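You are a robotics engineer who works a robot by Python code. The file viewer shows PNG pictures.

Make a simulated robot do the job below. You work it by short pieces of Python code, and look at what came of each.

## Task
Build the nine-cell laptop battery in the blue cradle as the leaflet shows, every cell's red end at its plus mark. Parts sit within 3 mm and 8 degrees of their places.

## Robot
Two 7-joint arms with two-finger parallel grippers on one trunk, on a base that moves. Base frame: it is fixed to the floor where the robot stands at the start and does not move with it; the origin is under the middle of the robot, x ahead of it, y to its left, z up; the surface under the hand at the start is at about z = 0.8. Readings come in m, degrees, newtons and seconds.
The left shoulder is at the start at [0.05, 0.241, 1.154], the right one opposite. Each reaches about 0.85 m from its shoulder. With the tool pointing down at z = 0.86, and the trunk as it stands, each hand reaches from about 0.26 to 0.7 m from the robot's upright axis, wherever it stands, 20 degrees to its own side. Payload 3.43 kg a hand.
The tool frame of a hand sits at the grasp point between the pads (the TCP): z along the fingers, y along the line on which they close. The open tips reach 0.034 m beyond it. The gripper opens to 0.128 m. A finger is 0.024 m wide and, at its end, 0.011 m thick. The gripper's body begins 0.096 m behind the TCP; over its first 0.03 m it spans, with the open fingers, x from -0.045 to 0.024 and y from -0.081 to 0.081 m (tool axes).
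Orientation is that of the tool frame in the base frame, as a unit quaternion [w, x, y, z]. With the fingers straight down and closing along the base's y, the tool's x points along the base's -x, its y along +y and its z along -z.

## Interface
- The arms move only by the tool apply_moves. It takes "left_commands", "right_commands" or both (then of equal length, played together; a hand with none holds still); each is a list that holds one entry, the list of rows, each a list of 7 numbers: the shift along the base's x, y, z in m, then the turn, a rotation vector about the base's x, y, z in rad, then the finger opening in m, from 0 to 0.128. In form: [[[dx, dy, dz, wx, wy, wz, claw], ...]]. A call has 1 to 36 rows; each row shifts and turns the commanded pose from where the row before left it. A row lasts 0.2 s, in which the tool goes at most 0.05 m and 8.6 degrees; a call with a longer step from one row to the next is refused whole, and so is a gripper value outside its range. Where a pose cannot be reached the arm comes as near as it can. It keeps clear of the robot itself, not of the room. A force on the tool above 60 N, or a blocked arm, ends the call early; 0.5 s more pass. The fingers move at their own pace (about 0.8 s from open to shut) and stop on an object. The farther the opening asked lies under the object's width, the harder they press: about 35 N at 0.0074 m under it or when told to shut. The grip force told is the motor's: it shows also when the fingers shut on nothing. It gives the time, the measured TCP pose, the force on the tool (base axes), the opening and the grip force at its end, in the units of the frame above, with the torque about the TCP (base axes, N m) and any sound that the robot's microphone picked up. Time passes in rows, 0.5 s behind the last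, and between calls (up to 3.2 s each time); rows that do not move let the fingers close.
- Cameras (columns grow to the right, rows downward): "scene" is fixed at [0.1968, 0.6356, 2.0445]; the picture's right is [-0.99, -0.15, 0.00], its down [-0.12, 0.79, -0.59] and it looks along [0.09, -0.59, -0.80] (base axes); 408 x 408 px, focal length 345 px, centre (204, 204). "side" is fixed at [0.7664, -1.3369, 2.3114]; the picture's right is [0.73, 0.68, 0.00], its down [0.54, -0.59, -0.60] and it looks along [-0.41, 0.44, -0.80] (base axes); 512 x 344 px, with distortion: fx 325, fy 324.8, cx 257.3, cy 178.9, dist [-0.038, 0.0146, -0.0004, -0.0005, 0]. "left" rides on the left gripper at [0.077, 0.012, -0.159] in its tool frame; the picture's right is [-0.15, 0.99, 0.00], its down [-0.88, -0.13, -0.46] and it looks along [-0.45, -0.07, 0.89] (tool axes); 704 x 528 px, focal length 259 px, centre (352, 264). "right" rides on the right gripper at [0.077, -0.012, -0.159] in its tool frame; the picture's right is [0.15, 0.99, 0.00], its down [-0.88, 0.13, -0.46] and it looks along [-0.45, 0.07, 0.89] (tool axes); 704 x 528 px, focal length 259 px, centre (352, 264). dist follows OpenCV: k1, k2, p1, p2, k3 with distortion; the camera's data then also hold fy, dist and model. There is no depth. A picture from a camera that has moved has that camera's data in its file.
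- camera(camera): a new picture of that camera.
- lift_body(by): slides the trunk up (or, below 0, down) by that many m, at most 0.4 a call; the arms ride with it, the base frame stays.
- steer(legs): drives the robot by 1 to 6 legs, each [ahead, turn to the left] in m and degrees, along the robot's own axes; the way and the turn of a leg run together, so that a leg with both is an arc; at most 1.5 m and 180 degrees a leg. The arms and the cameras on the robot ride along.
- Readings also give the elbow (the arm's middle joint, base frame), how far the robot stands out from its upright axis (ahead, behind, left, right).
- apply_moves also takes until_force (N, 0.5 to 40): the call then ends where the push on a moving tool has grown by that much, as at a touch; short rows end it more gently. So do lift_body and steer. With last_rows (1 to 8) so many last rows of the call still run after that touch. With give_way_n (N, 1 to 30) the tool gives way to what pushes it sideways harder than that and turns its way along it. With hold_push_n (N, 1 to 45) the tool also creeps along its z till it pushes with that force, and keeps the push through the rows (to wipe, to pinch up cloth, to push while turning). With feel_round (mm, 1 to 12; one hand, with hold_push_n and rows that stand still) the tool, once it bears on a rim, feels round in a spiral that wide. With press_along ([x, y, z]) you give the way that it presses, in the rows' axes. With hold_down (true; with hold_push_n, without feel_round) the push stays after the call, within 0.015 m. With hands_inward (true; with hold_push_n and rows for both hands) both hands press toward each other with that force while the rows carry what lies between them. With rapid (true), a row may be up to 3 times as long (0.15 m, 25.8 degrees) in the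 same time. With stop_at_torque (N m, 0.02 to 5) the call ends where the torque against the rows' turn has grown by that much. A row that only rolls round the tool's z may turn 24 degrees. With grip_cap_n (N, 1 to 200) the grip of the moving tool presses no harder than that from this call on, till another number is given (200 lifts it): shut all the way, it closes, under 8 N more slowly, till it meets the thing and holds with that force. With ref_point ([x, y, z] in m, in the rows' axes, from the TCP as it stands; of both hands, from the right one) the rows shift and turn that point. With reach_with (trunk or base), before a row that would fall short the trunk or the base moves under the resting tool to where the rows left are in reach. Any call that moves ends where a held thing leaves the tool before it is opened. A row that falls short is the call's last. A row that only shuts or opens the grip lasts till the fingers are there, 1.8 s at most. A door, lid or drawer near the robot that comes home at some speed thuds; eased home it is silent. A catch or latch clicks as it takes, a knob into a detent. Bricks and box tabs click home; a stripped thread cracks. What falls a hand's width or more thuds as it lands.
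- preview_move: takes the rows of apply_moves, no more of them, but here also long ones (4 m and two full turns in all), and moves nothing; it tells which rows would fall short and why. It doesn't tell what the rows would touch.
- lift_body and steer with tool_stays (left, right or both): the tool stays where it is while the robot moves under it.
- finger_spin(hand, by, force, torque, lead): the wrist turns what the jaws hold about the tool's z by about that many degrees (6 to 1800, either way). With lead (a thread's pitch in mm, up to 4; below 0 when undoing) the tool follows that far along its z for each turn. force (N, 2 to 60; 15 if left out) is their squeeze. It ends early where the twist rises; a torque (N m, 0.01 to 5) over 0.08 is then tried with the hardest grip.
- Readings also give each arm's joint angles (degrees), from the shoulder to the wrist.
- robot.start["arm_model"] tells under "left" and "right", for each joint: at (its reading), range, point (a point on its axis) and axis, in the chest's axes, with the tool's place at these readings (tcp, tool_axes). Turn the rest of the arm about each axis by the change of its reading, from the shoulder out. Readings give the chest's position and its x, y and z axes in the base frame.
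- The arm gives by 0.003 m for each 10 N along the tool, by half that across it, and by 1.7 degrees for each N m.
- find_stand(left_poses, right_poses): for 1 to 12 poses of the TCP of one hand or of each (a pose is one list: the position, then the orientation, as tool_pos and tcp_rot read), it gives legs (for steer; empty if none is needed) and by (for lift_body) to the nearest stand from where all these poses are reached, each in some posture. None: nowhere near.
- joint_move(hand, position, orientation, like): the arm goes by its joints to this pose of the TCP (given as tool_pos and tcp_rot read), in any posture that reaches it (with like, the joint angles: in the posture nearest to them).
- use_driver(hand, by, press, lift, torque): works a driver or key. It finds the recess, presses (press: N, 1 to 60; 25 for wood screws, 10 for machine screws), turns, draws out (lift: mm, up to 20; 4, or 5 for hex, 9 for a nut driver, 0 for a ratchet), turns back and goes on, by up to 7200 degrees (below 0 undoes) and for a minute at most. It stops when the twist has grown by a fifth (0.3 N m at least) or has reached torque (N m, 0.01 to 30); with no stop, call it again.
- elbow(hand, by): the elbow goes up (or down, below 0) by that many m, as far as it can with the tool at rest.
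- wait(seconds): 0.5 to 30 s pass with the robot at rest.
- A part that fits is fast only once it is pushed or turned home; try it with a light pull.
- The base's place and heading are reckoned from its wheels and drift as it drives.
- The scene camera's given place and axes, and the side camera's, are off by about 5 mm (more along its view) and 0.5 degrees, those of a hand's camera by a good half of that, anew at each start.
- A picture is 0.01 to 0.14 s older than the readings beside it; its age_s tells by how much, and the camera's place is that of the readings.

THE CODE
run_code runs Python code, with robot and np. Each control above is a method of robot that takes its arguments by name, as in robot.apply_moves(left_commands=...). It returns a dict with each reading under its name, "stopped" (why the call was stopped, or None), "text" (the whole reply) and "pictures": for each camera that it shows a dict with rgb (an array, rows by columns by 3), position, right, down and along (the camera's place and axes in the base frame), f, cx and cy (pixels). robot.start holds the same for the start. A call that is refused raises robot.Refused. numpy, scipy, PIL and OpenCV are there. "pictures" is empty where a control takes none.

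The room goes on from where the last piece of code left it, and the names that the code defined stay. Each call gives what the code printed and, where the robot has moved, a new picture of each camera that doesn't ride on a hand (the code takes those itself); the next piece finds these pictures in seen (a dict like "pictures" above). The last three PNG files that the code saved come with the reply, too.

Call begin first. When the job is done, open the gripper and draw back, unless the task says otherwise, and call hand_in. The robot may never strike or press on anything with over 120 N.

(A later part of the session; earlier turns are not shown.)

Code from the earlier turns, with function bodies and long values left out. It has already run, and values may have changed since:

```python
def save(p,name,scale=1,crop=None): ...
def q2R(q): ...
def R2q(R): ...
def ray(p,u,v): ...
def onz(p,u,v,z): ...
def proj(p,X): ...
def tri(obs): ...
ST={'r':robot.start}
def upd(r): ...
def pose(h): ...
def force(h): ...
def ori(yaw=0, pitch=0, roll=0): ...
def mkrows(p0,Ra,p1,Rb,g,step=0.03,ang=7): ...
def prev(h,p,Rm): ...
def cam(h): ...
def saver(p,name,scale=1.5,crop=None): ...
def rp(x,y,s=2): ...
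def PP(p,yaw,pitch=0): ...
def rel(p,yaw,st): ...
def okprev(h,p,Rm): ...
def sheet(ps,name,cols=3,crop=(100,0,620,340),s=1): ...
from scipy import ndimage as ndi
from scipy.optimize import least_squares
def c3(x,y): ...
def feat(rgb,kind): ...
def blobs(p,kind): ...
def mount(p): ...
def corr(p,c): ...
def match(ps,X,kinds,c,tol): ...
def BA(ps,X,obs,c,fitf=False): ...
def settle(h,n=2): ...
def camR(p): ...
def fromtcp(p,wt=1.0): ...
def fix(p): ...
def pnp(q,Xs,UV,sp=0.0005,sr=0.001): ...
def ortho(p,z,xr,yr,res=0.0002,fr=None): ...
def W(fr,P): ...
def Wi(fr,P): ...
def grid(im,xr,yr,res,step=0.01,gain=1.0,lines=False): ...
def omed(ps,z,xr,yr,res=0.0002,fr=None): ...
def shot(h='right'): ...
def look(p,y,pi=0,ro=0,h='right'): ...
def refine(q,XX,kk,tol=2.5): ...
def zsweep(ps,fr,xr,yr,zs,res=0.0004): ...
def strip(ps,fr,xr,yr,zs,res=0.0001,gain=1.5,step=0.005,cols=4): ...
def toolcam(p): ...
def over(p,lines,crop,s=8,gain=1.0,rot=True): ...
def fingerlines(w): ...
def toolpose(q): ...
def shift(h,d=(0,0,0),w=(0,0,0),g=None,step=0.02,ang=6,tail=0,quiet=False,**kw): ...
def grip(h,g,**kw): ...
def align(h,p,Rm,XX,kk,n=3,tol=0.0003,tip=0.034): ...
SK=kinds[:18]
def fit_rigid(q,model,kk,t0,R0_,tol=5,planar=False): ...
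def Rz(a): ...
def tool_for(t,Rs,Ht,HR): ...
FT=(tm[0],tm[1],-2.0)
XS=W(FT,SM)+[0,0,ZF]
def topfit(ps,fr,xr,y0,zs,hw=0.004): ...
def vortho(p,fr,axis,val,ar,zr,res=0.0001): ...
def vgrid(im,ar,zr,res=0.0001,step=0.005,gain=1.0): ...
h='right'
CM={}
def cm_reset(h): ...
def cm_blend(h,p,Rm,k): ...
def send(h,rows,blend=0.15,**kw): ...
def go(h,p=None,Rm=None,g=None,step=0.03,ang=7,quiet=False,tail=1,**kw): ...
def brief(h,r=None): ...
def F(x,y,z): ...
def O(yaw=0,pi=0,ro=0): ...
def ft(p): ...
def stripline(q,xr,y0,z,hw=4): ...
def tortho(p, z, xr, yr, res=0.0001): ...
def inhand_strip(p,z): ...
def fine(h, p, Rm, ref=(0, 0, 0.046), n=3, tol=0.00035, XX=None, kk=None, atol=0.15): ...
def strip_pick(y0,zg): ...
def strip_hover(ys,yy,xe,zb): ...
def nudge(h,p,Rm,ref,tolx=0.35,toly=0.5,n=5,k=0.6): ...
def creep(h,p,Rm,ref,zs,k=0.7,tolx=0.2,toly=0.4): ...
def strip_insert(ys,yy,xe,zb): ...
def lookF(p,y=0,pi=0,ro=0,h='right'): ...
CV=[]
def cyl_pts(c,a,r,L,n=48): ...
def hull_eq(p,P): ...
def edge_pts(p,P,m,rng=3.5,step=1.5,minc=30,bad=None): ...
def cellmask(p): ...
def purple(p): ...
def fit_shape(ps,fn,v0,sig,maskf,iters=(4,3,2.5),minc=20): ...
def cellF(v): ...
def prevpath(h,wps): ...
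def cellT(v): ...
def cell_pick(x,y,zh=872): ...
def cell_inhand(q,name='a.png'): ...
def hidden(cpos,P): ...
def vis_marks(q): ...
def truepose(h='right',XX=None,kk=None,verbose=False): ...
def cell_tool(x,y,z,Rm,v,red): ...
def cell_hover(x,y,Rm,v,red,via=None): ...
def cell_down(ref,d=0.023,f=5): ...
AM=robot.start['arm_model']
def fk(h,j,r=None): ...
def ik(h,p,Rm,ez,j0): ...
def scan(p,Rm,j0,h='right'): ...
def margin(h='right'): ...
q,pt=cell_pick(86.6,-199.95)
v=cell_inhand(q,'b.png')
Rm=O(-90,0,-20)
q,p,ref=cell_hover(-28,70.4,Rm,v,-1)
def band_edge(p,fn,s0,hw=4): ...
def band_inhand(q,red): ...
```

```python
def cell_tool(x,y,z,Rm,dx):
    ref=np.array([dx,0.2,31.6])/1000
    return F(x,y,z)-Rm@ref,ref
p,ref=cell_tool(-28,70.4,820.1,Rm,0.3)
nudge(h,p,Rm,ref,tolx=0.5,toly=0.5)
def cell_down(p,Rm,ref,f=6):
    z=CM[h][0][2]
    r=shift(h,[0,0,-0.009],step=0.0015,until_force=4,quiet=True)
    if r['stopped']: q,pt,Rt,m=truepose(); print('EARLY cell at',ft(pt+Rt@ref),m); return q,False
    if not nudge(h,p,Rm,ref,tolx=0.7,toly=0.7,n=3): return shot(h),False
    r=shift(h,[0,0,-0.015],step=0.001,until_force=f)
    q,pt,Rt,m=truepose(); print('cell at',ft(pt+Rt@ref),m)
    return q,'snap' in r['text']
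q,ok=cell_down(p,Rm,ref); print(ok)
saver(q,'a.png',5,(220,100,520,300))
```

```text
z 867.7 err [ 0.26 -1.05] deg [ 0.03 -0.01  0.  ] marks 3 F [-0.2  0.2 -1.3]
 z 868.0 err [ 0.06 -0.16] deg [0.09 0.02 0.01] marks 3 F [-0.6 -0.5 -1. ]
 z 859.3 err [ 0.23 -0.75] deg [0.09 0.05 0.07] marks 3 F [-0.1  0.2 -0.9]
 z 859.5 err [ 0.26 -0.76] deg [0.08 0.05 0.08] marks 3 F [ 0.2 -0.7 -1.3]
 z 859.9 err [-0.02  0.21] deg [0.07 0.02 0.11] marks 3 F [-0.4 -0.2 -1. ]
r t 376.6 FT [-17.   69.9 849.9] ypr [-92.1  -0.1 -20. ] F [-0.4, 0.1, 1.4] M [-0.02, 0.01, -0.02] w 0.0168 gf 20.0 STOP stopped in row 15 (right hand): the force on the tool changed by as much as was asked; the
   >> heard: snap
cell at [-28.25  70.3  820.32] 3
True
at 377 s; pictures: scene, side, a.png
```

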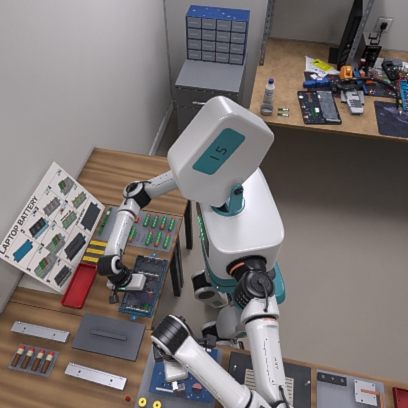

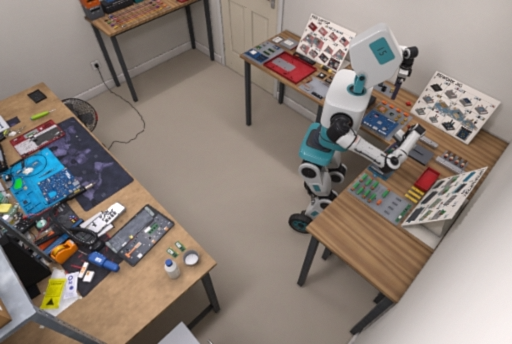

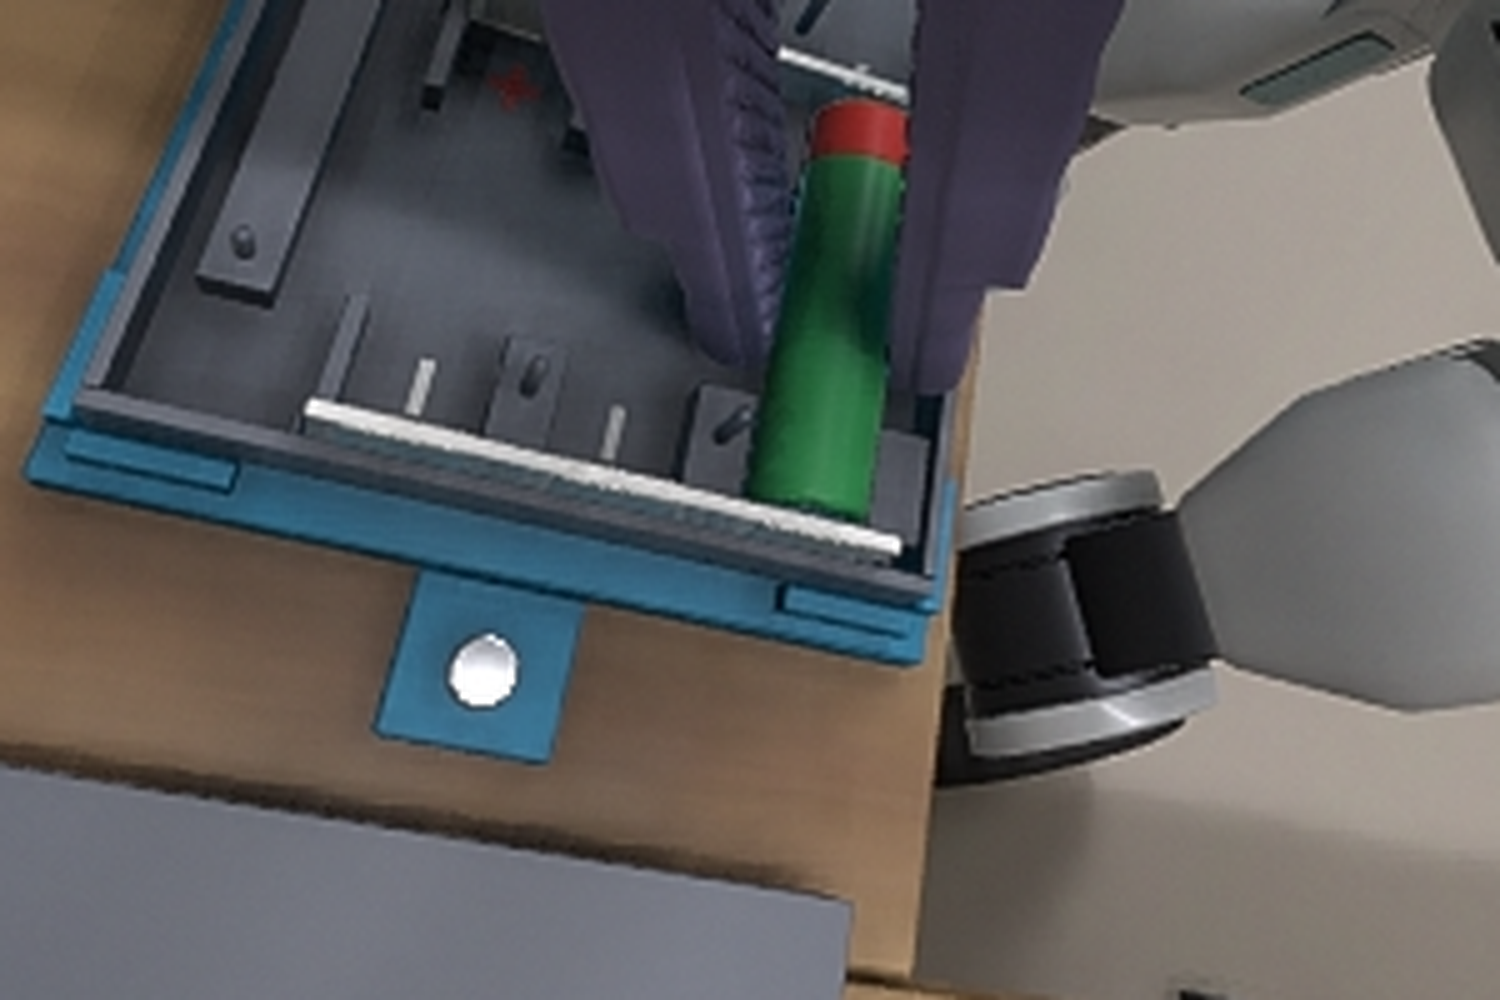

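```python
def cell_release(g=0.0205):
    grip(h,g); Rt=CM[h][1]
    shift(h,-Rt[:,2]*0.022,step=0.004,quiet=True,until_force=8)
    shift(h,[0,0,0.02],step=0.01,tail=1)
cell_release()
STRIPY=(105.6,35.2,-35.2,-105.6)
def Fv(P): return W(FT,np.array(P,float)/1000)
def samp(m,q,P):
    uv=proj(q,Fv(P)); sh=uv.shape[:-1]; uv=uv.reshape(-1,2)-0.5
    return ndi.map_coordinates(m,[uv[:,1],uv[:,0]],order=1,cval=-999).reshape(sh)
def strip_obs(q):
    a=q['rgb'].astype(float); g=a.min(2); pm=ndi.binary_dilation(purple(q)>0,iterations=1).astype(float); pm[325:]=1
    obs=[]; s=np.arange(-3.5,3.51,0.1)
    for y0 in STRIPY:
        good={}
        for x0 in (-34,-14,0,14,34):
            xs=np.arange(x0-3,x0+3.1,0.5)
            P=np.stack(np.broadcast_arrays(xs[:,None],y0+s[None],829.2),-1)
            v=samp(g,q,P)
            if v.min()<-100 or samp(pm,q,P).mean()>0.25: continue
            if v.max(1).min()<125: continue
            pr=v.mean(0); base=max(pr[:8].mean(),pr[-8:].mean())
            if pr.max()-base<50: continue
            w=np.clip(pr-(pr.max()+base)/2,0,None); wd=(w>0).sum()*0.1
            if wd>3.2 or wd<1.2: continue
            dy=(w*s).sum()/w.sum(); good[x0]=dy
            obs.append(([x0,y0,829.2],[0,1,0],proj(q,Fv([x0,y0+dy,829.2]))))
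        for sg in (-1,1):
            if sg*34 not in good: continue
            t=np.arange(36,43.01,0.1); P=np.stack(np.broadcast_arrays(sg*t[:,None],y0+good[sg*34]+np.array([-0.4,0,0.4])[None],829.2),-1)
            if samp(pm,q,P).mean()>0.25: continue
            pr=samp(g,q,P).mean(1); hi=pr[:15].mean(); lo=pr[-15:].mean()
            if hi-lo<50: continue
            k=np.argmax(pr<(hi+lo)/2); xe=t[k]-0.05
            obs.append(([sg*39.95,y0,829.2],[1,0,0],proj(q,Fv([sg*xe,y0,829.2]))))
    return obs
EXTRA=[]
def truepose(h='right',XX=None,kk=None,verbose=False,marks=True):
    q0=shot(h); return locate(q0,verbose,marks)
def locate(q0,verbose=False,marks=True):
    q=q0; J=vis_marks(q0) if marks else []
    for tl in (2.5,1.0):
        o=match([q],XS[J],[SK[j] for j in J],np.zeros(7),tl) if J else []
        so=strip_obs(q)
        for f_ in EXTRA: so=so+f_(q)
        if len(o)+len(so)<2: return q0,*toolpose(q0),(0,0)
        XX=XS[J][[a[1] for a in o]] if o else np.zeros((0,3)); UV=np.array([a[2:] for a in o]).reshape(-1,2)
        LP=Fv([a[0] for a in so]) if so else None
        if so:
            LU=np.array([a[2] for a in so]); D=np.array([a[1] for a in so],float); T_=np.cross(D,[0,0,1.])
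            tg=proj(q,Fv(np.array([a[0] for a in so])+T_))-proj(q,LP); N=np.stack([tg[:,1],-tg[:,0]],1); N/=np.linalg.norm(N,axis=1)[:,None]
        def res(v):
            c_=corr(q0,np.r_[v,0]); out=[v[:3]/0.0004,v[3:]/0.001]
            if len(XX): out.append(((proj(c_,XX)-UV)/0.2).ravel())
            if so: out.append(((proj(c_,LP)-LU)*N).sum(1)/0.35)
            return np.concatenate(out)
        s=least_squares(res,np.zeros(6),x_scale=0.001,loss='soft_l1',f_scale=1.5); q=corr(q0,np.r_[s.x,0])
    if verbose: print('loc',len(o),len(so),np.round(s.x*1000,2),np.round(s.fun[6+2*len(o):]*0.35,2))
    return q,*toolpose(q),(len(o),len(so))
q0=shot(h)
for mk in (True,False): print(ft(locate(q0,True,mk)[1]))
for q0 in CV[:2]:
    for mk in (True,False): print(ft(locate(q0,True,mk)[1]))
saver(shot(h),'a.png',5,(220,100,520,300))
```

```text
r t 377.4 FT [-17.2  70.  850.2] ypr [-92.1  -0.1 -20. ] F [-1.1, 0.5, 0.9] M [0.01, 0.06, 0.03] w 0.0208 gf 0.0 
r t 379.7 FT [ -9.7  70.3 889.4] ypr [-92.1  -0.1 -20. ] F [-0.5, 0.6, -0.6] M [0.0, 0.02, 0.01] w 0.0208 gf 0.0 
loc 4 12 [-0.   -0.09 -0.35 -0.13  0.18 -0.42] [-0.22 -0.08  0.02  0.06  0.12  0.1  -0.15 -0.2  -0.01 -0.01 -0.01 -0.21]
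[ -9.52  69.72 889.38]
loc 0 12 [-0.01 -0.09 -0.16 -0.09 -0.01 -0.24] [-0.14 -0.01  0.1   0.15  0.23  0.12 -0.12 -0.19  0.02  0.01  0.02 -0.24]
[ -9.6   69.64 889.23]
loc 15 28 [-0.06  0.04 -0.17 -0.16  0.39  0.14] [ 0.23  0.    0.31  0.08  0.17 -0.01 -0.01 -0.05 -0.1   0.06 -0.01  0.11 -0.29  0.2  -0.05 -0.09  0.01 -0.05  0.04 -0.29  0.1  -0.04  0.03  0.05
  0.07  0.16  0.   -0.  ]
[ 50.94 -59.3  909.48]
loc 0 28 [-0.03  0.08 -0.24 -0.07  0.45 -0.07] [ 0.17 -0.07  0.24  0.01  0.1  -0.01 -0.01 -0.1  -0.15 -0.   -0.08  0.05 -0.16  0.2  -0.08 -0.12 -0.02 -0.09  0.   -0.17  0.09 -0.04  0.02  0.03
  0.05  0.14  0.12 -0.02]
[ 50.92 -59.26 909.55]
loc 9 21 [ 0.24 -0.02  0.17 -0.33  0.17 -0.27] [ 0.27  0.3  -0.21 -0.    0.07  0.12 -0.    0.13 -0.08  0.01 -0.08  0.03  0.15 -0.11  0.   -0.06  0.05  0.08  0.14  0.16 -0.11]
[  59.93 -199.37  900.36]
loc 0 21 [ 0.13  0.03  0.09 -0.19  0.45 -0.2 ] [ 0.11  0.16 -0.22 -0.12 -0.03  0.02 -0.    0.08 -0.13 -0.04 -0.13 -0.02  0.16 -0.11  0.   -0.06  0.05  0.09  0.15  0.17 -0.1 ]
[  59.93 -199.44  900.44]
at 380 s; pictures: scene, side, a.png
```

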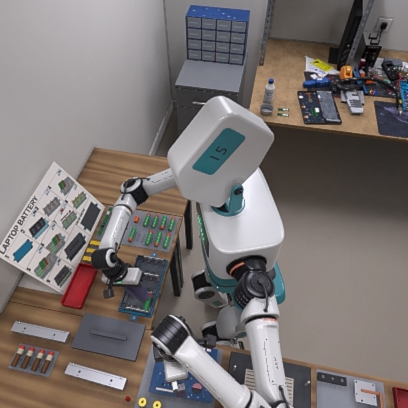

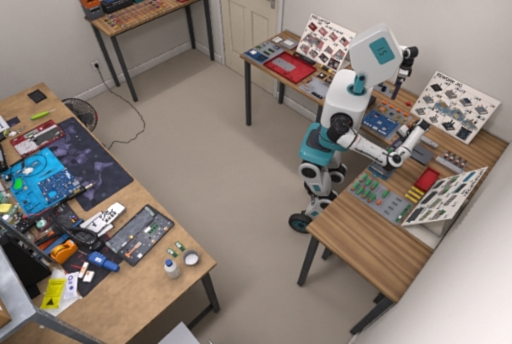

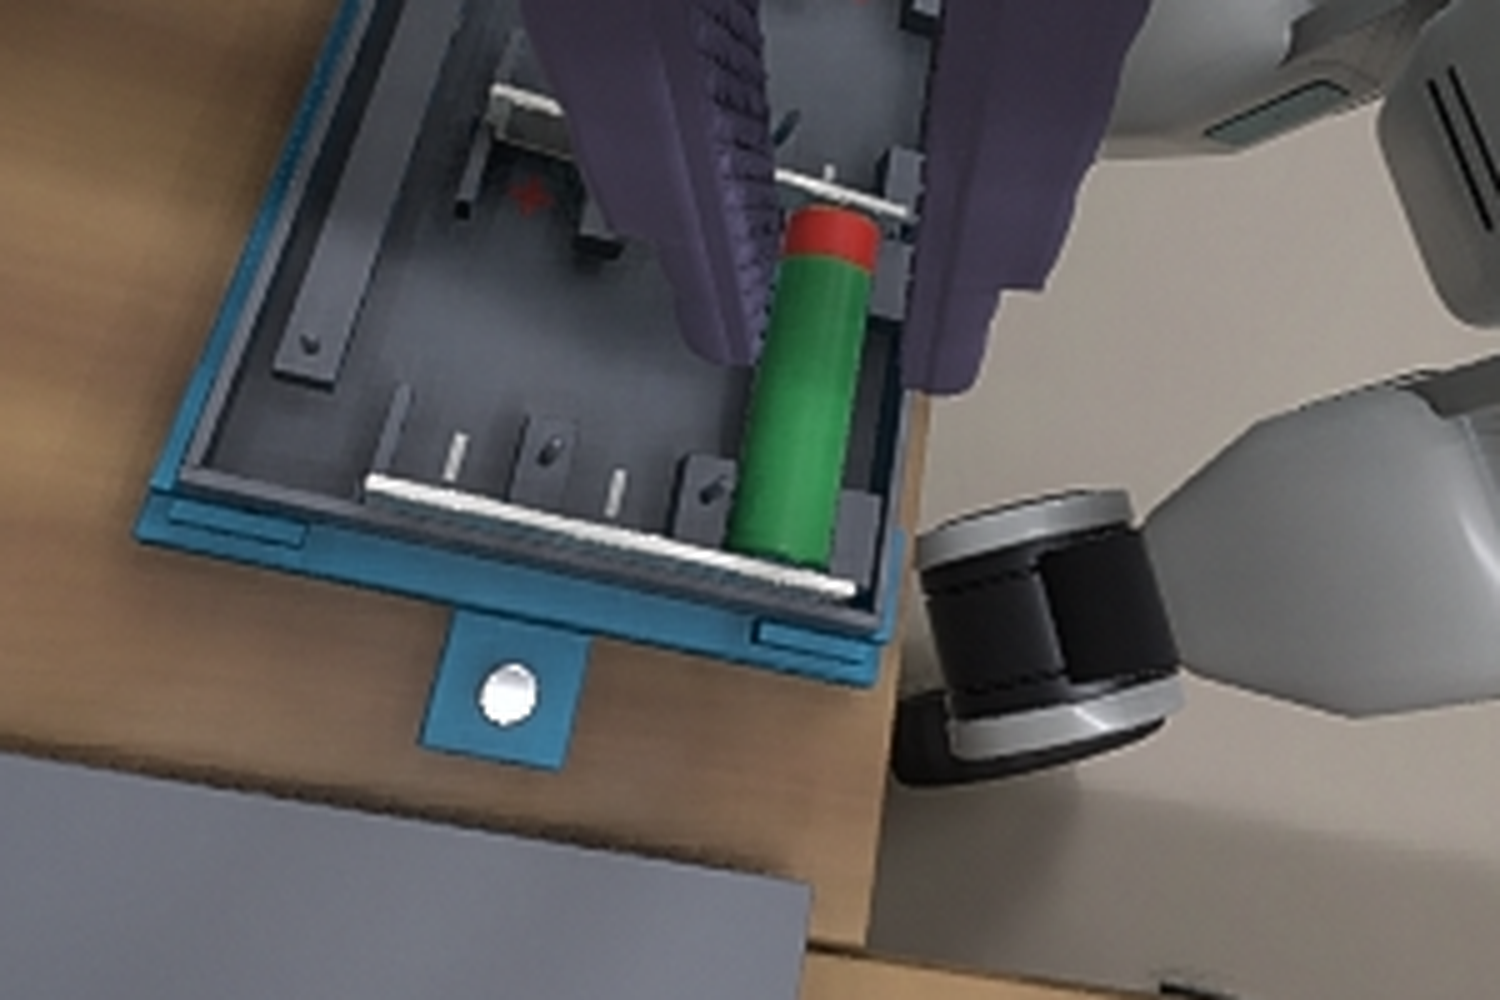

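```python
def cell_pick(x,y,yaw=-90,zh=872,via=None):
    Rm=O(yaw); sx=1 if yaw==-90 else -1
    for w in (via or []): go(h,w[0],w[1],g=0.026,quiet=True,step=0.025,tail=0)
    go(h,F(x,y,zh),Rm,g=0.026,quiet=True,step=0.025,tail=1)
    r=go(h,F(x,y,858),Rm,quiet=True,step=0.006,tail=2); assert not r['stopped']
    assert margin()>1.5
    q=shot(h); pt=ft(toolpose(q)[0])
    v,n,rm=fit_shape([q],cellF,[x,y,811,0,8.8,64],np.array([3,2,0.01,1,0.5,0.3]),cellmask)
    print('tool',pt,'cell',np.round(v,2),n,round(rm,2))
    dx=v[0]-0.2*sx-pt[0]; assert abs(dx)<3
    shift(h,Rz(FT[2])@np.array([dx*0.8,0,846-858])/1000,step=0.004,tail=1,quiet=True)
    z=ft(toolpose(shot(h))[0])[2]; zc=CM[h][0][2]*1000; z=(z+zc)/2
    r=shift(h,[0,0,(842.5-z)/1000],step=0.001,until_force=3,tail=1,quiet=True)
    pt=ft(toolpose(shot(h))[0]); assert pt[2]<843.8
    grip(h,0.0,grip_cap_n=22)
    assert 0.0155<ST['r']['right_gripper_width']<0.019
    shift(h,[0,0,0.015],step=0.004,quiet=True,tail=1)
    q=shot(h); print('grip at',pt); return q,pt
def cell_dx(q,red):
    b=band_inhand(q,red); print('band',round(b,2)); assert np.isfinite(b); return b-red*22.1
def cell_hover(x,y,Rm,dx,via=None,zup=885):
    p,ref=cell_tool(x,y,820.1,Rm,dx)
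    if zup: go(h,CM[h][0]*[1,1,0]+[0,0,zup/1000],quiet=True,step=0.015,tail=0)
    for w in (via or []): go(h,w[0],w[1],quiet=True,step=0.025,tail=0)
    r=go(h,p+[0,0,0.042],Rm,quiet=True,step=0.025); assert not r['stopped']
    go(h,p+[0,0,0.024],Rm,quiet=True,step=0.006,tail=2)
    q,e=creep(h,p,Rm,ref,[p[2]*1000+21.5,p[2]*1000+19.5],tolx=0.35,toly=0.5)
    assert margin()>4
    nudge(h,p,Rm,ref,tolx=0.6,toly=0.6,n=3)
    return q,p,ref
q,pt=cell_pick(49.4,-199.95); dx=cell_dx(q,-1); print(dx,-199.95-pt[1]); cell_inhand(q,'b.png')
dx=0.7*dx+0.3*(-199.95-pt[1])
Rm=O(-90,0,-20)
q,p,ref=cell_hover(0,70.4,Rm,dx)
q,ok=cell_down(p,Rm,ref); print(ok)
saver(q,'a.png',5,(220,100,520,300))
```

```text
joints [  64.8   56.2  -78.   130.4 -106.4   91.8    4.7] margin 14 at j4 elbow [0.5419, -0.3815, 1.0886]
tool [  50.3  -200.51  858.09] cell [  49.33 -201.24  811.      0.08    8.77   61.98] 125 0.19
r t 387.4 FT [  49.8 -201.3  841.2] ypr [-91.9   0.2  -0.2] F [1.0, -0.1, 0.4] M [-0.02, -0.02, 0.01] w 0.017 gf 19.6 
grip at [  49.87 -200.6   841.3 ]
band -22.81
-0.7063649719612073 0.6500000000000057
in hand [-0.88  0.24 31.6  -0.05  8.66 64.   -0.  ] 102 0.32
 z 872.7 err [-0.55  0.74] deg [-0.13  0.23 -0.05] marks (1, 7) F [ 0.5  0.7 -0.9]
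 z 872.1 err [-0.66 -0.38] deg [-0.11  0.17 -0.06] marks (1, 7) F [ 0.  -0.2 -1.1]
 z 869.6 err [ 0.47 -0.27] deg [-0.14  0.16 -0.11] marks (1, 7) F [ 0.3  0.2 -0.6]
 joints [ 70.6   3.9 -76.7  75.9 -91.9  95.4   2.8] margin 20 at j6 elbow [0.5675, -0.1068, 1.0698]
 z 869.6 err [ 0.48 -0.27] deg [-0.14  0.16 -0.11] marks (1, 7) F [ 0.3  0.2 -0.6]
 z 861.0 err [ 0.51 -0.25] deg [-0.09  0.12 -0.07] marks (1, 6) F [0.1 0.3 0.5]
r t 399.4 FT [ 10.8  69.9 848.7] ypr [-91.9   0.2 -19.9] F [-0.4, -1.9, 5.0] M [-0.05, 0.03, -0.01] w 0.017 gf 20.0 
   >> heard: snap
cell at [ -0.41  70.23 818.55] (1, 9)
True
at 399 s; pictures: scene, side, b.png, a.png
```

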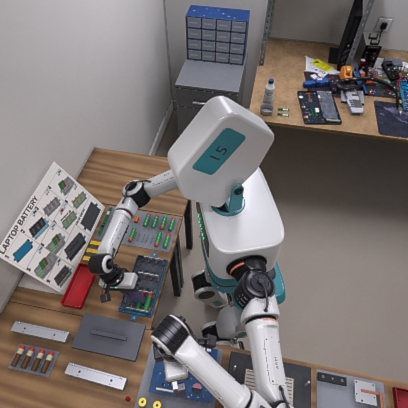

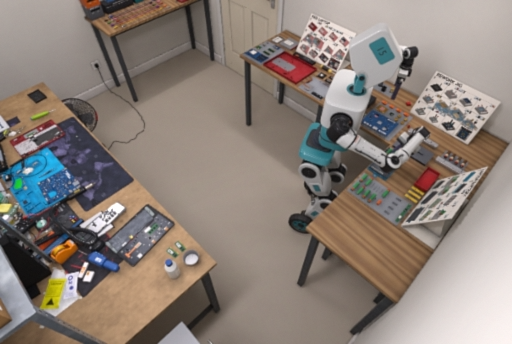

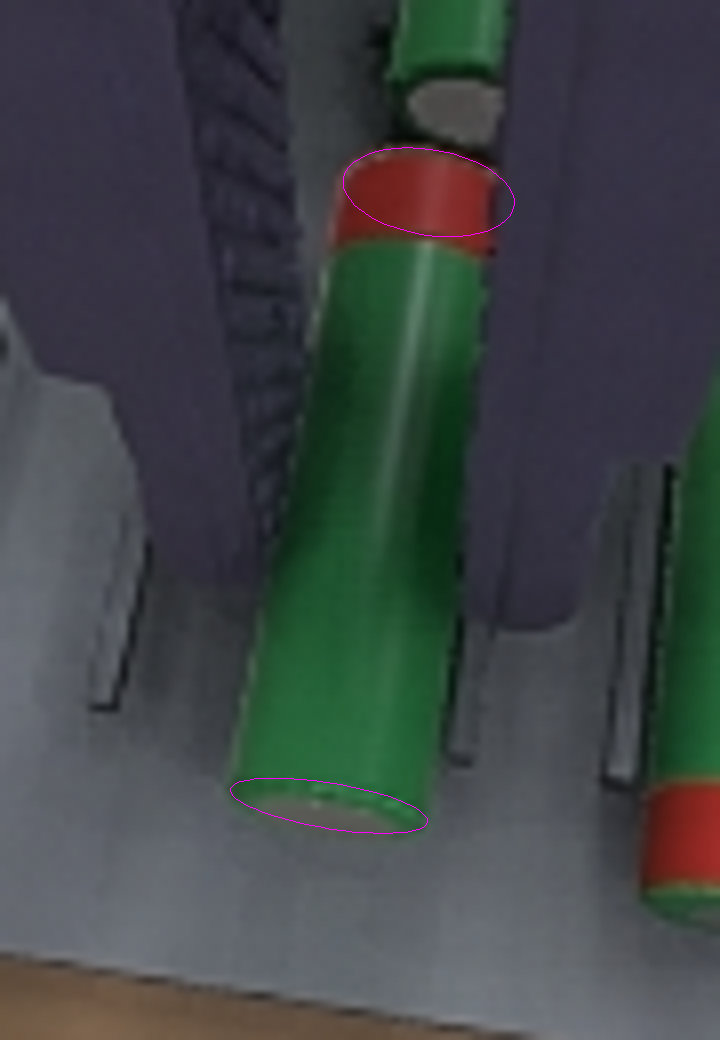

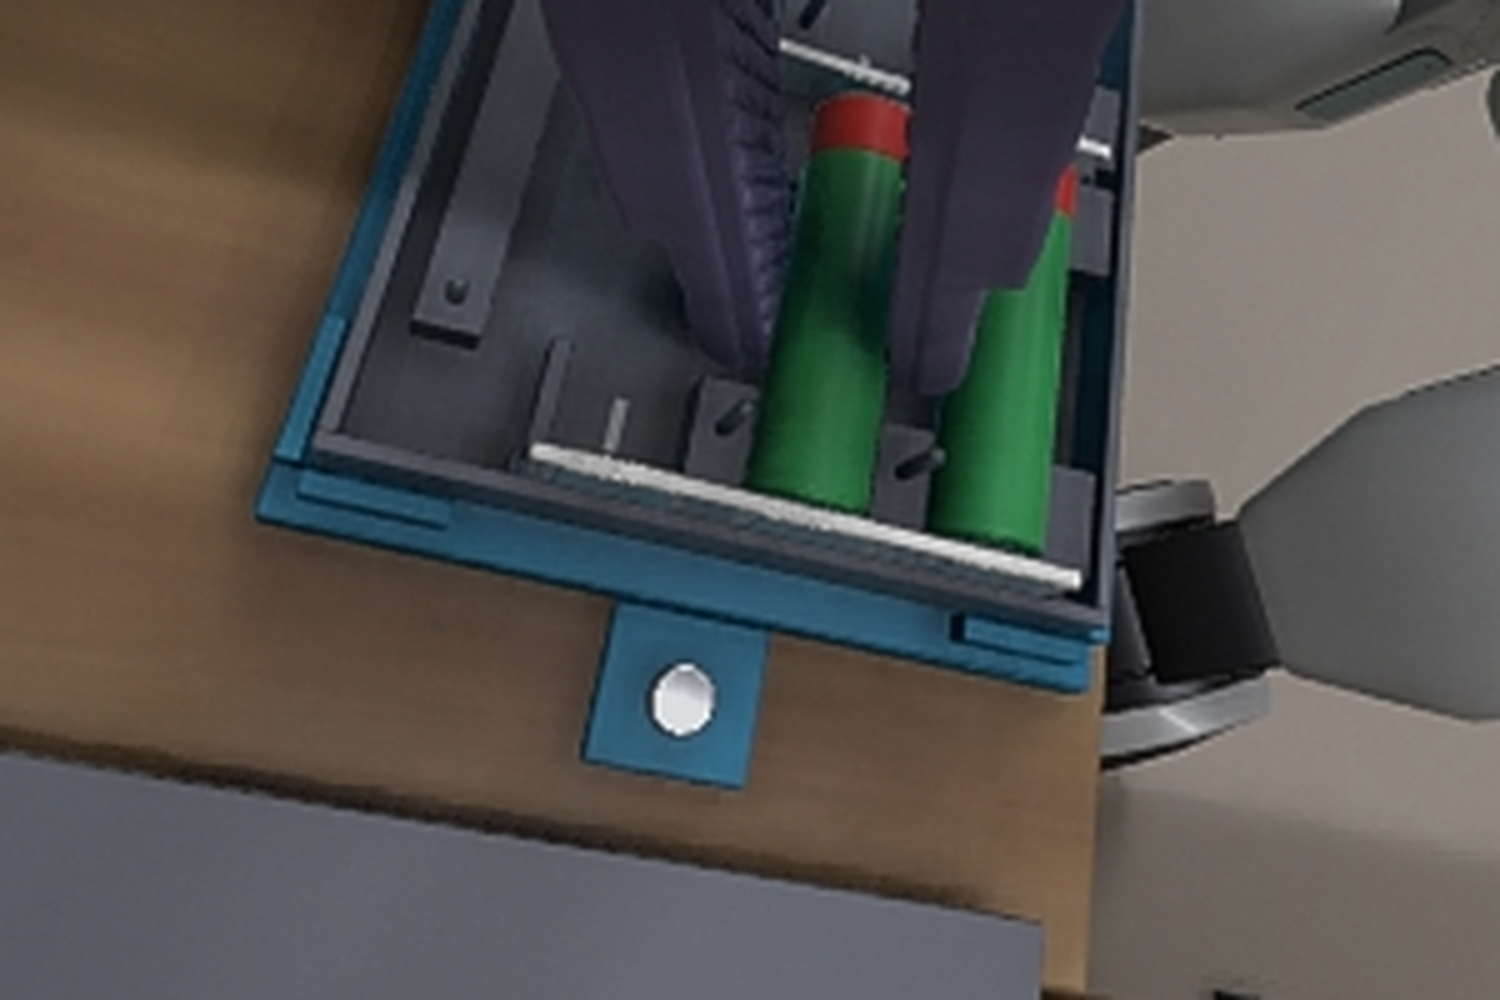

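```python
def cell_release(g=0.0205):
    fz=force(h)[2]
    if fz>2.5: shift(h,[0,0,min(0.0015,fz*0.0003)],quiet=True,blend=0)
    grip(h,g); Rt=CM[h][1]
    r=shift(h,-Rt[:,2]*0.022,step=0.004,until_force=8); assert not r['stopped']
    shift(h,[0,0,0.02],step=0.01,tail=1)
cell_release()
ZH=[31.6]
def band_inhand(q,red):
    return band_edge(toolcam(q),lambda s,t:np.array([s,0.2+9*np.sin(t),ZH[0]-9*np.cos(t)])/1000,red*21.5)
def cell_tool(x,y,z,Rm,dx):
    ref=np.array([dx,0.2,ZH[0]])/1000
    return F(x,y,z)-Rm@ref,ref
def fetch(x,y,yaw=-90,**kw):
    q,pt=cell_pick(x,y,yaw,**kw); ZH[0]=0.75*(pt[2]-811)+0.25*31.5
    d1=cell_dx(q,-1); d2=(y-pt[1])*(1 if yaw==-90 else -1); print('dx',round(d1,2),round(d2,2),'ZH',ZH); assert abs(d1-d2)<2.5
    cell_inhand(q,'b.png'); return 0.7*d1+0.3*d2
dx=fetch(85,-284.5)
Rm=O(-90,0,-17)
q,p,ref=cell_hover(28,70.4,Rm,dx)
q,ok=cell_down(p,Rm,ref); print(ok)
saver(q,'a.png',5,(220,100,520,300))
```

```text
r t 401.1 FT [ 10.9  71.3 848.9] ypr [-91.9   0.2 -19.9] F [2.2, -1.4, 6.8] M [-0.06, 0.04, 0.0] w 0.0239 gf 0.0 
r t 402.7 FT [ 17.6  72.  866.7] ypr [-91.9   0.1 -20. ] F [-0.7, 0.5, -0.3] M [-0.02, 0.0, 0.0] w 0.0202 gf 0.0 
r t 403.5 FT [ 18.2  71.  886.7] ypr [-91.9   0.2 -19.9] F [0.5, 0.2, -0.7] M [0.01, 0.01, 0.03] w 0.0202 gf 0.0 
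 joints [  61.3   73.3  -74.1  129.3 -103.5   86.3  -12.4] margin 15 at j4 elbow [0.4819, -0.4478, 1.1186]
tool [  86.28 -286.14  858.14] cell [  85.01 -286.73  811.      0.1     8.67   63.32] 121 0.16
r t 412.0 FT [  84.8 -285.8  843.2] ypr [-91.9  -0.2  -0.2] F [-0.2, -0.5, 1.0] M [-0.01, 0.0, -0.02] w 0.017 gf 19.5 
grip at [  85.17 -285.78  843.58]
band -22.14
dx -0.04 1.28 ZH [np.float64(32.31000000000003)]
in hand [-0.03  0.24 31.6  -0.37  8.5  64.   -0.  ] 98 0.38
 z 873.8 err [-0.54 -0.44] deg [-0.02  0.11  0.11] marks (0, 11) F [-0.9 -0.1 -0.1]
 z 873.8 err [-0.73 -0.45] deg [-0.03  0.12  0.12] marks (0, 11) F [-1.   0.  -0.5]
 z 870.2 err [-0.16  0.33] deg [-0.08  0.12  0.07] marks (0, 12) F [-0.2 -0.6 -0.4]
 joints [ 72.4   4.3 -77.3  73.4 -93.1  95.4   0.3] margin 20 at j6 elbow [0.5718, -0.1109, 1.074]
 z 870.2 err [-0.16  0.33] deg [-0.08  0.12  0.07] marks (0, 12) F [-0.2 -0.6 -0.4]
 z 861.0 err [0.65 0.73] deg [-0.01  0.01  0.07] marks (0, 12) F [ 0.1 -0.1 -0.3]
 z 861.3 err [0.56 0.64] deg [-0.06  0.05  0.09] marks (0, 12) F [-0.4 -0.2 -0.3]
r t 425.9 FT [ 37.   70.6 849.7] ypr [-92.1   0.1 -16.8] F [0.1, -0.9, 0.0] M [0.01, -0.07, 0.0] w 0.017 gf 19.7 STOP stopped in row 15 (right hand): the force on the tool changed by as much as was asked; the
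   >> heard: snap
cell at [ 27.71  70.21 819.19] (0, 12)
True
at 426 s; pictures: scene, side, b.png, a.png
```

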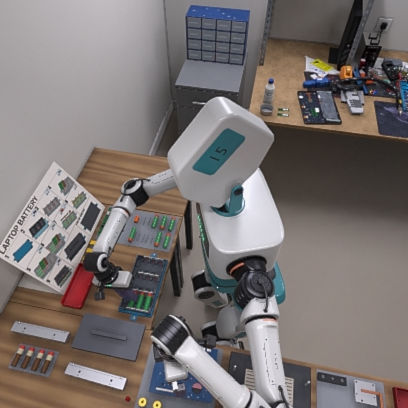

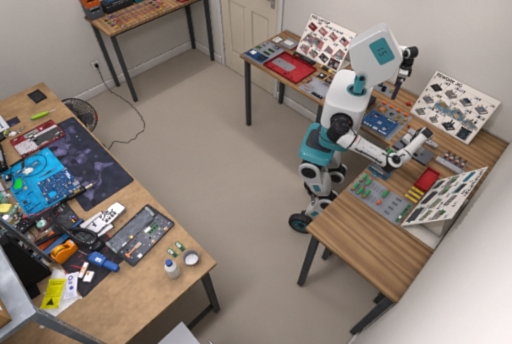

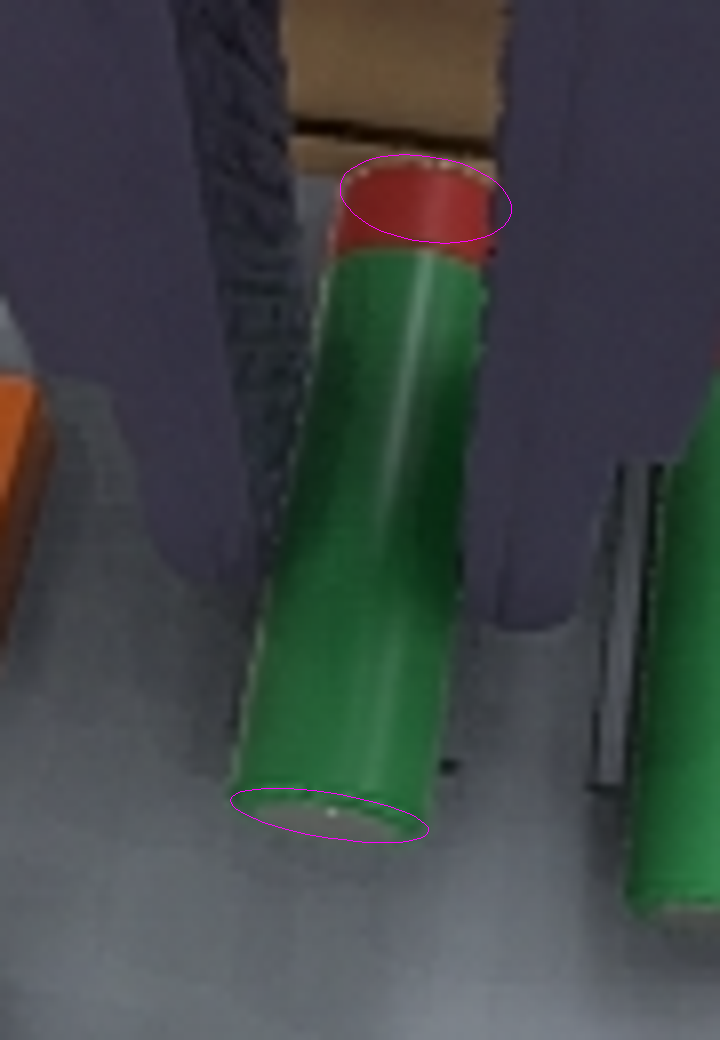

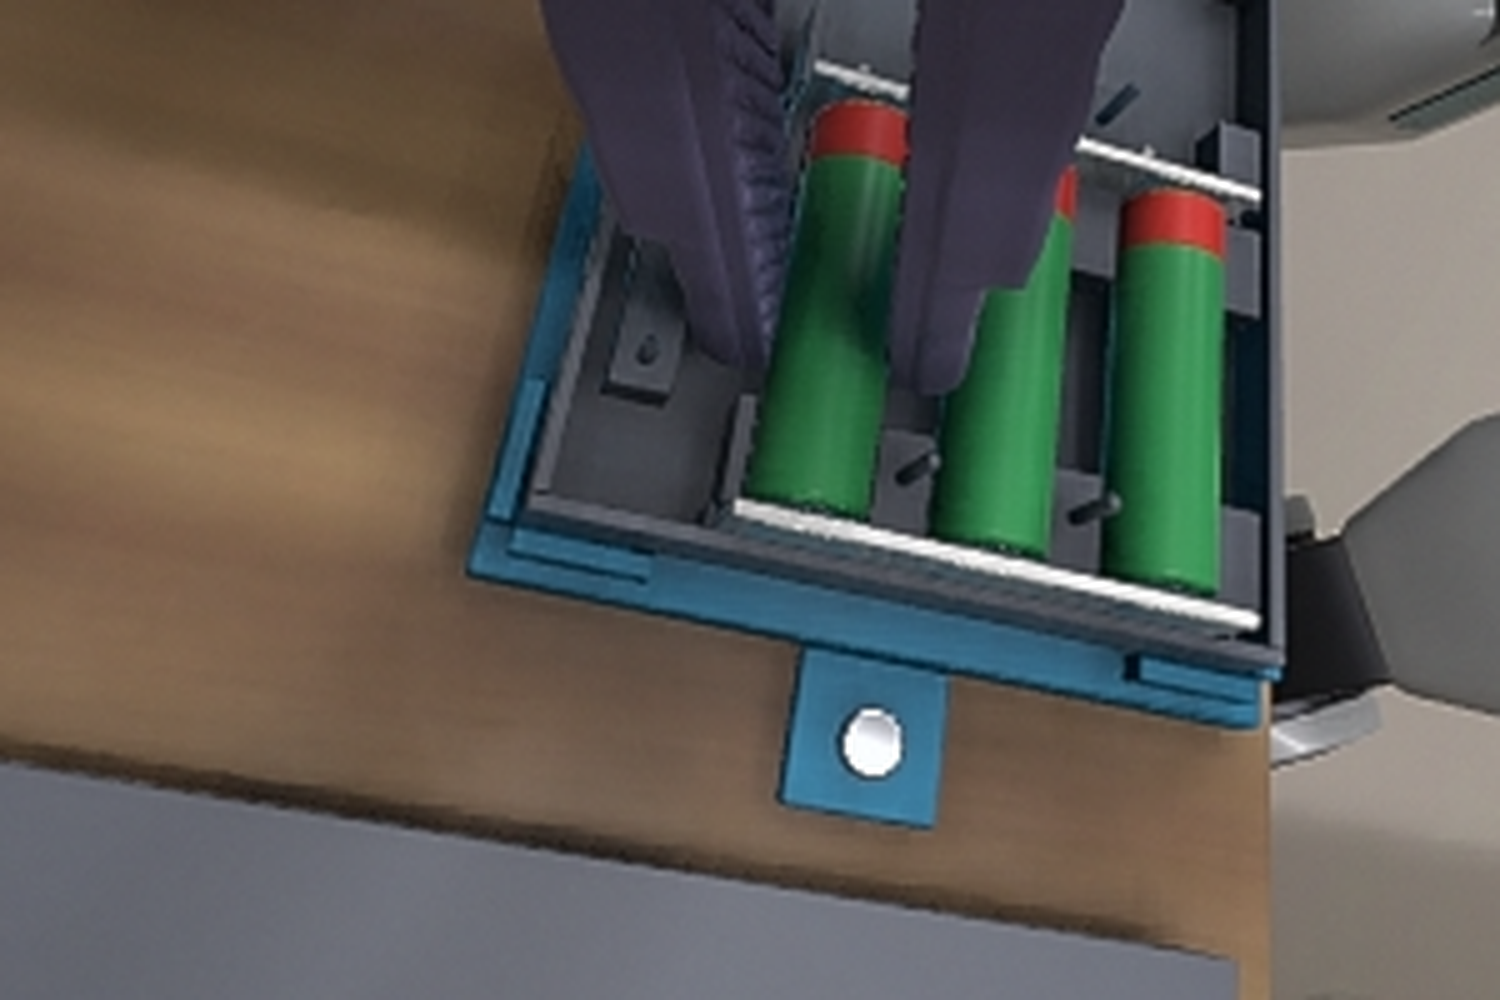

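```python
cell_release(0.0212)
dx=fetch(47.6,-284.5)
Rm=O(-90,0,-20)
q,p,ref=cell_hover(-28,0,Rm,dx)
q,ok=cell_down(p,Rm,ref); print(ok)
saver(q,'a.png',5,(220,60,520,300))
```

```text
r t 427.1 FT [ 36.5  70.3 851.2] ypr [-92.    0.  -16.9] F [1.1, 0.9, 2.0] M [-0.01, 0.05, 0.02] w 0.0206 gf 0.1 
   >> heard: pop
r t 428.7 FT [ 41.9  71.  871.7] ypr [-92.1   0.2 -16.9] F [-0.5, 0.3, -0.1] M [0.02, 0.02, -0.02] w 0.021 gf 0.0 
r t 429.5 FT [ 43.7  68.5 891.5] ypr [-92.1   0.  -16.9] F [0.4, 0.3, 0.6] M [-0.03, 0.01, -0.02] w 0.021 gf 0.0 
 joints [  60.7   75.7  -75.9  137.  -105.3   85.2   -6.6] margin 7 at j4 elbow [0.4714, -0.4568, 1.122]
tool [  48.34 -284.99  856.61] cell [  47.65 -286.26  811.     -0.09    8.75   62.05] 127 0.22
r t 437.6 FT [  47.2 -285.5  841.9] ypr [-92.1   0.2  -0. ] F [0.2, 0.6, -0.4] M [-0.01, 0.0, -0.01] w 0.0169 gf 19.9 
grip at [  48.02 -285.78  842.57]
band -22.46
dx -0.36 1.28 ZH [np.float64(31.552500000000038)]
in hand [-0.57  0.43 31.6  -0.79  8.34 64.   -0.  ] 116 0.38
 z 873.9 err [-0.92  0.05] deg [ 0.12 -0.09 -0.01] marks (3, 16) F [ 0.2 -0.4 -1.4]
 z 871.7 err [0.1  0.49] deg [ 0.19 -0.05 -0.05] marks (3, 16) F [ 0.   0.5 -0.6]
 z 869.3 err [ 0.31 -0.58] deg [ 0.21 -0.02 -0.01] marks (3, 16) F [ 0.8  0.5 -0.8]
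 joints [ 67.6  16.4 -77.   96.8 -90.9  95.1  11.1] margin 20 at j6 elbow [0.5767, -0.1746, 1.0529]
 z 869.3 err [ 0.3  -0.58] deg [ 0.21 -0.02 -0.01] marks (3, 16) F [ 0.8  0.5 -0.8]
 z 860.2 err [-0.09 -0.62] deg [ 0.31 -0.07 -0.07] marks (3, 16) F [ 0.3 -1.1 -1. ]
r t 450.4 FT [-16.5  -0.1 849.3] ypr [-92.   -0.2 -20. ] F [0.3, -0.6, 0.6] M [0.04, 0.0, 0.02] w 0.0169 gf 19.1 STOP stopped in row 15 (right hand): the force on the tool changed by as much as was asked; the
   >> heard: snap
cell at [-28.22   0.01 819.59] (3, 15)
True
at 450 s; pictures: scene, side, b.png, a.png
```

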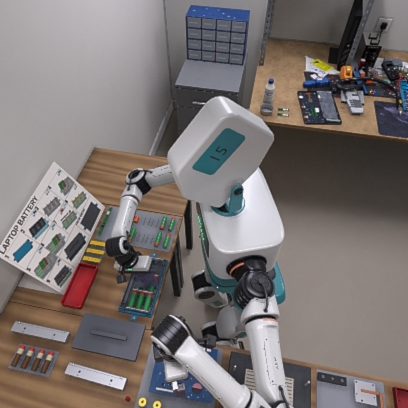

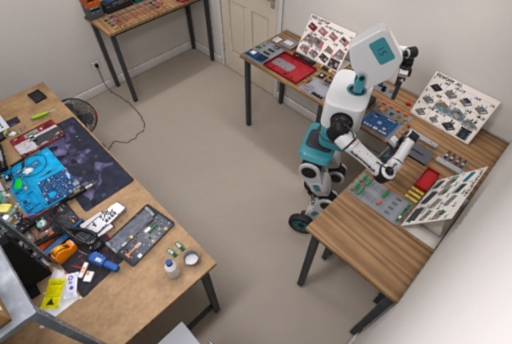

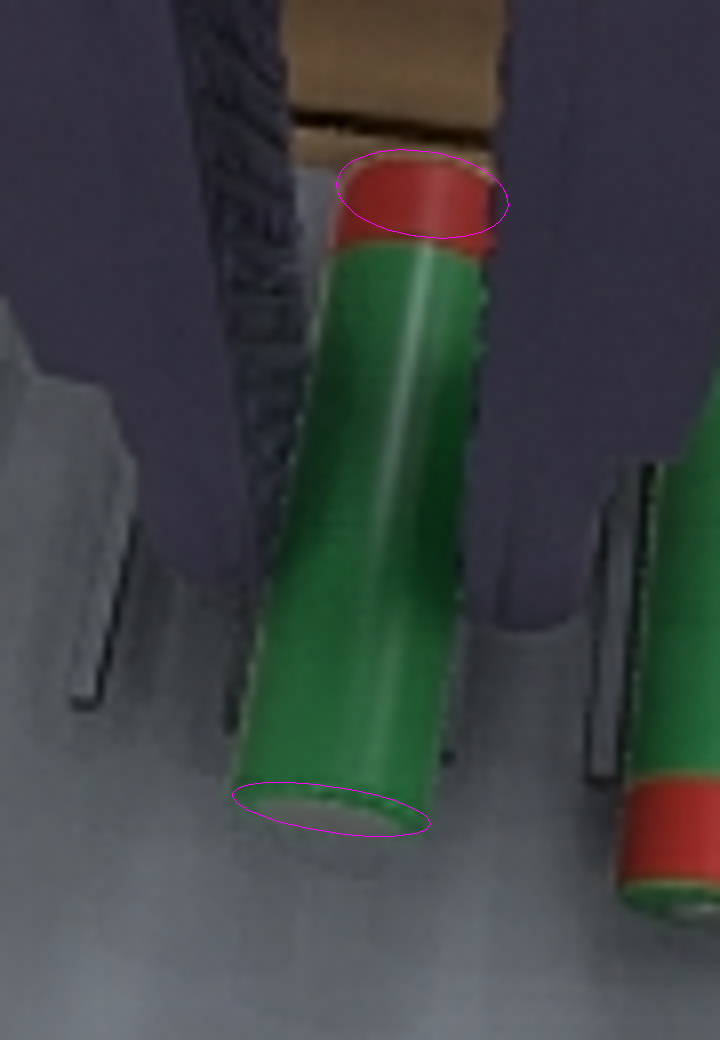

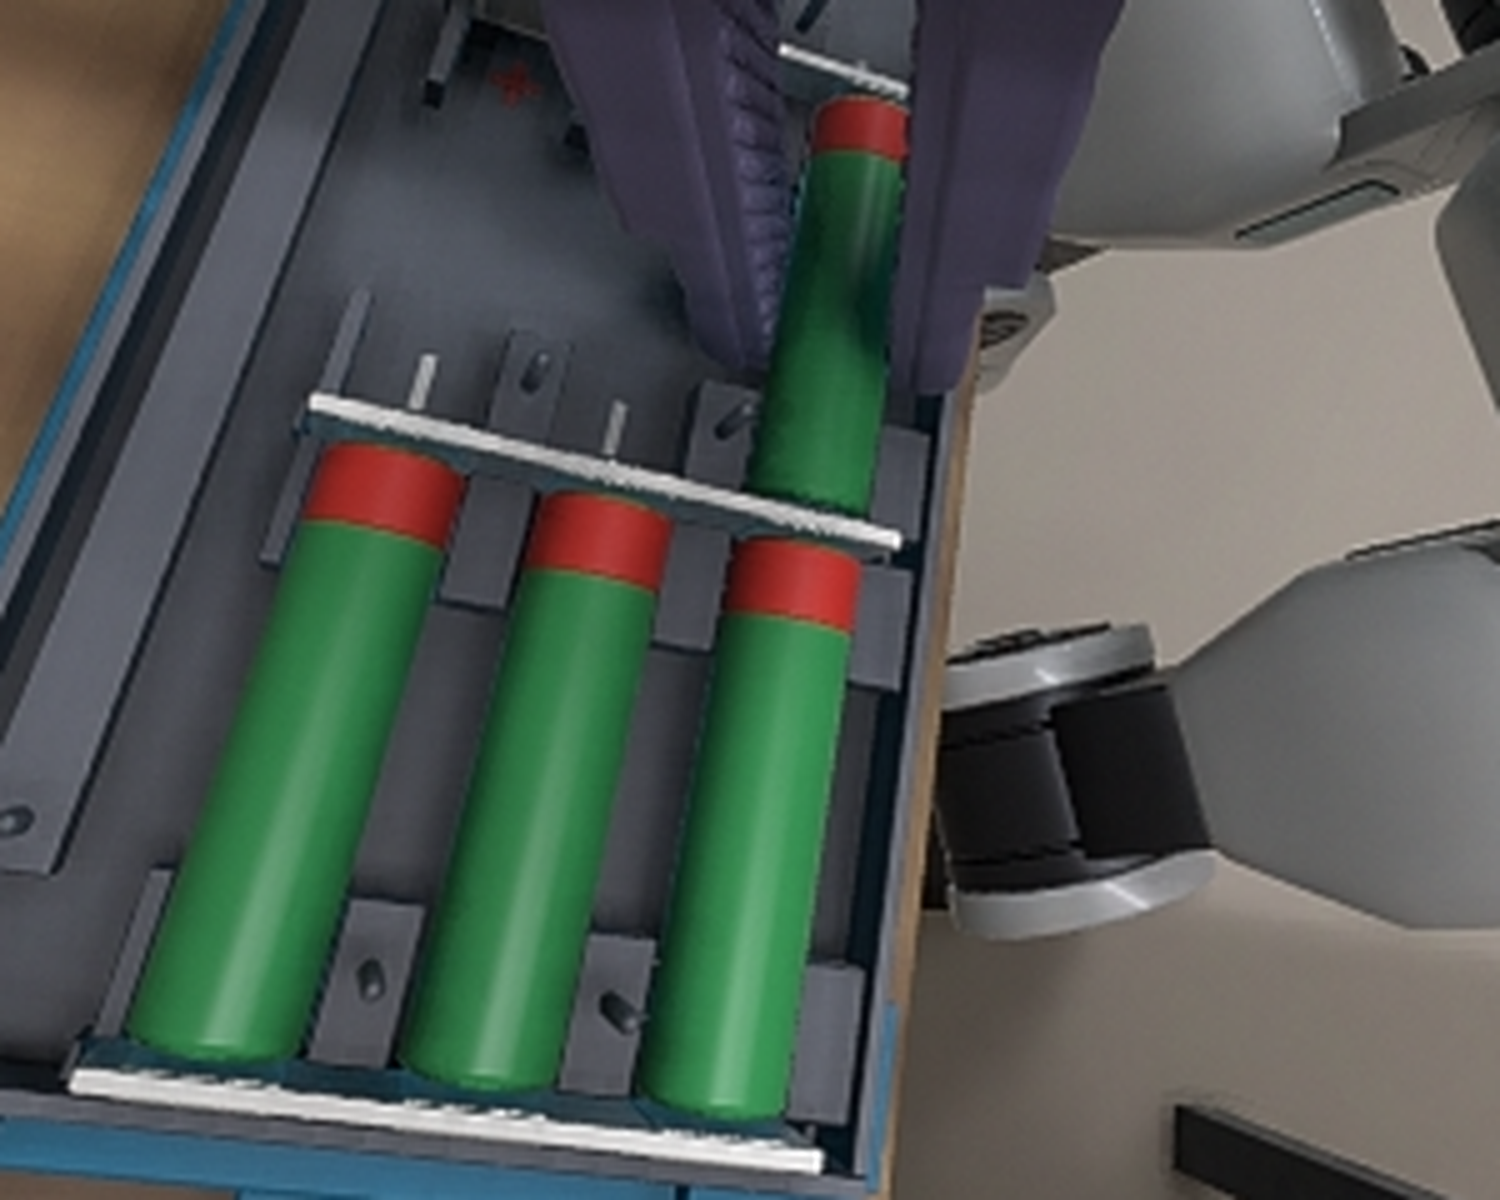

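```python
shift(h,[0,0,0.012],step=0.002); shift(h,[0,0,0.03],step=0.008,quiet=True)
def park(x,y,yaw=-90):
    go(h,F(x,y,885),O(yaw),quiet=True,step=0.025)
    go(h,F(x,y,852),O(yaw),step=0.008,quiet=True,tail=2)
    print(ft(toolpose(shot(h))[0]))
    r=shift(h,[0,0,-0.0125],step=0.001,until_force=3)
    grip(h,0.025); shift(h,[0,0,0.035],step=0.01,quiet=True)
park(86.5,-199.7)
def press(x,y,ztop,yaw=0,f=8,d=6,g=0.0,zup=40):
    go(h,F(x,y,ztop+33.6+zup),O(yaw),g=g,quiet=True,step=0.025)
    go(h,F(x,y,ztop+33.6+4),O(yaw),step=0.008,quiet=True,tail=2)
    r=shift(h,[0,0,-(4+d)/1000],step=0.001,until_force=f)
    q,pt,Rt,m=truepose(); print('  touch z of tips %.1f'%(pt[2]*1000-33.6),ft(pt)[:2],m)
    shift(h,[0,0,0.015],step=0.005,quiet=True); return r
press(28,70.4,829,yaw=-90,zup=25); press(0,70.4,829,yaw=-90,zup=12); press(-28,70.4,829,yaw=-90,zup=12)
```

```text
r t 451.9 FT [-16.2   0.  861.5] ypr [-92.   -0.2 -20. ] F [-0.1, -1.6, -0.1] M [-0.03, -0.04, -0.03] w 0.0169 gf 19.3 
   >> heard: pop
[  87.15 -199.59  851.35]
r t 459.9 FT [  85.8 -199.   842.4] ypr [-91.9   0.    0. ] F [-0.5, -0.1, 0.6] M [0.01, -0.02, 0.02] w 0.0169 gf 19.5 STOP stopped in row 12 (right hand): the force on the tool changed by as much as was asked; the
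r t 461.1 FT [  85.8 -199.   842.4] ypr [-91.9   0.    0. ] F [0.2, 0.7, -0.5] M [-0.01, 0.0, -0.01] w 0.0249 gf 0.1 
r t 468.8 FT [ 28.7  72.  862.7] ypr [-92.1  -0.2  -0.2] F [0.6, -0.9, 1.2] M [0.02, 0.03, -0.04] w 0.0001 gf 0.0 STOP stopped in row 10 (right hand): the force on the tool changed by as much as was asked; the
  touch z of tips 829.2 [28.76 70.91] (0, 11)
r t 473.5 FT [ -0.8  69.7 863.5] ypr [-91.9  -0.1  -0.1] F [0.8, -0.1, 1.1] M [-0.02, -0.01, 0.0] w 0.0001 gf 0.1 STOP stopped in row 9 (right hand): the force on the tool changed by as much as was asked; the 
   >> heard: snap
  touch z of tips 828.9 [-0.01 70.97] (0, 9)
r t 477.9 FT [-27.2  71.3 862.5] ypr [-91.9  -0.2  -0.2] F [-0.1, -0.1, 0.6] M [-0.04, -0.04, 0.0] w 0.0001 gf 0.0 STOP stopped in row 9 (right hand): the force on the tool changed by as much as was asked; the 
  touch z of tips 829.0 [-27.74  71.1 ] (0, 10)
at 479 s; pictures: scene, side
```

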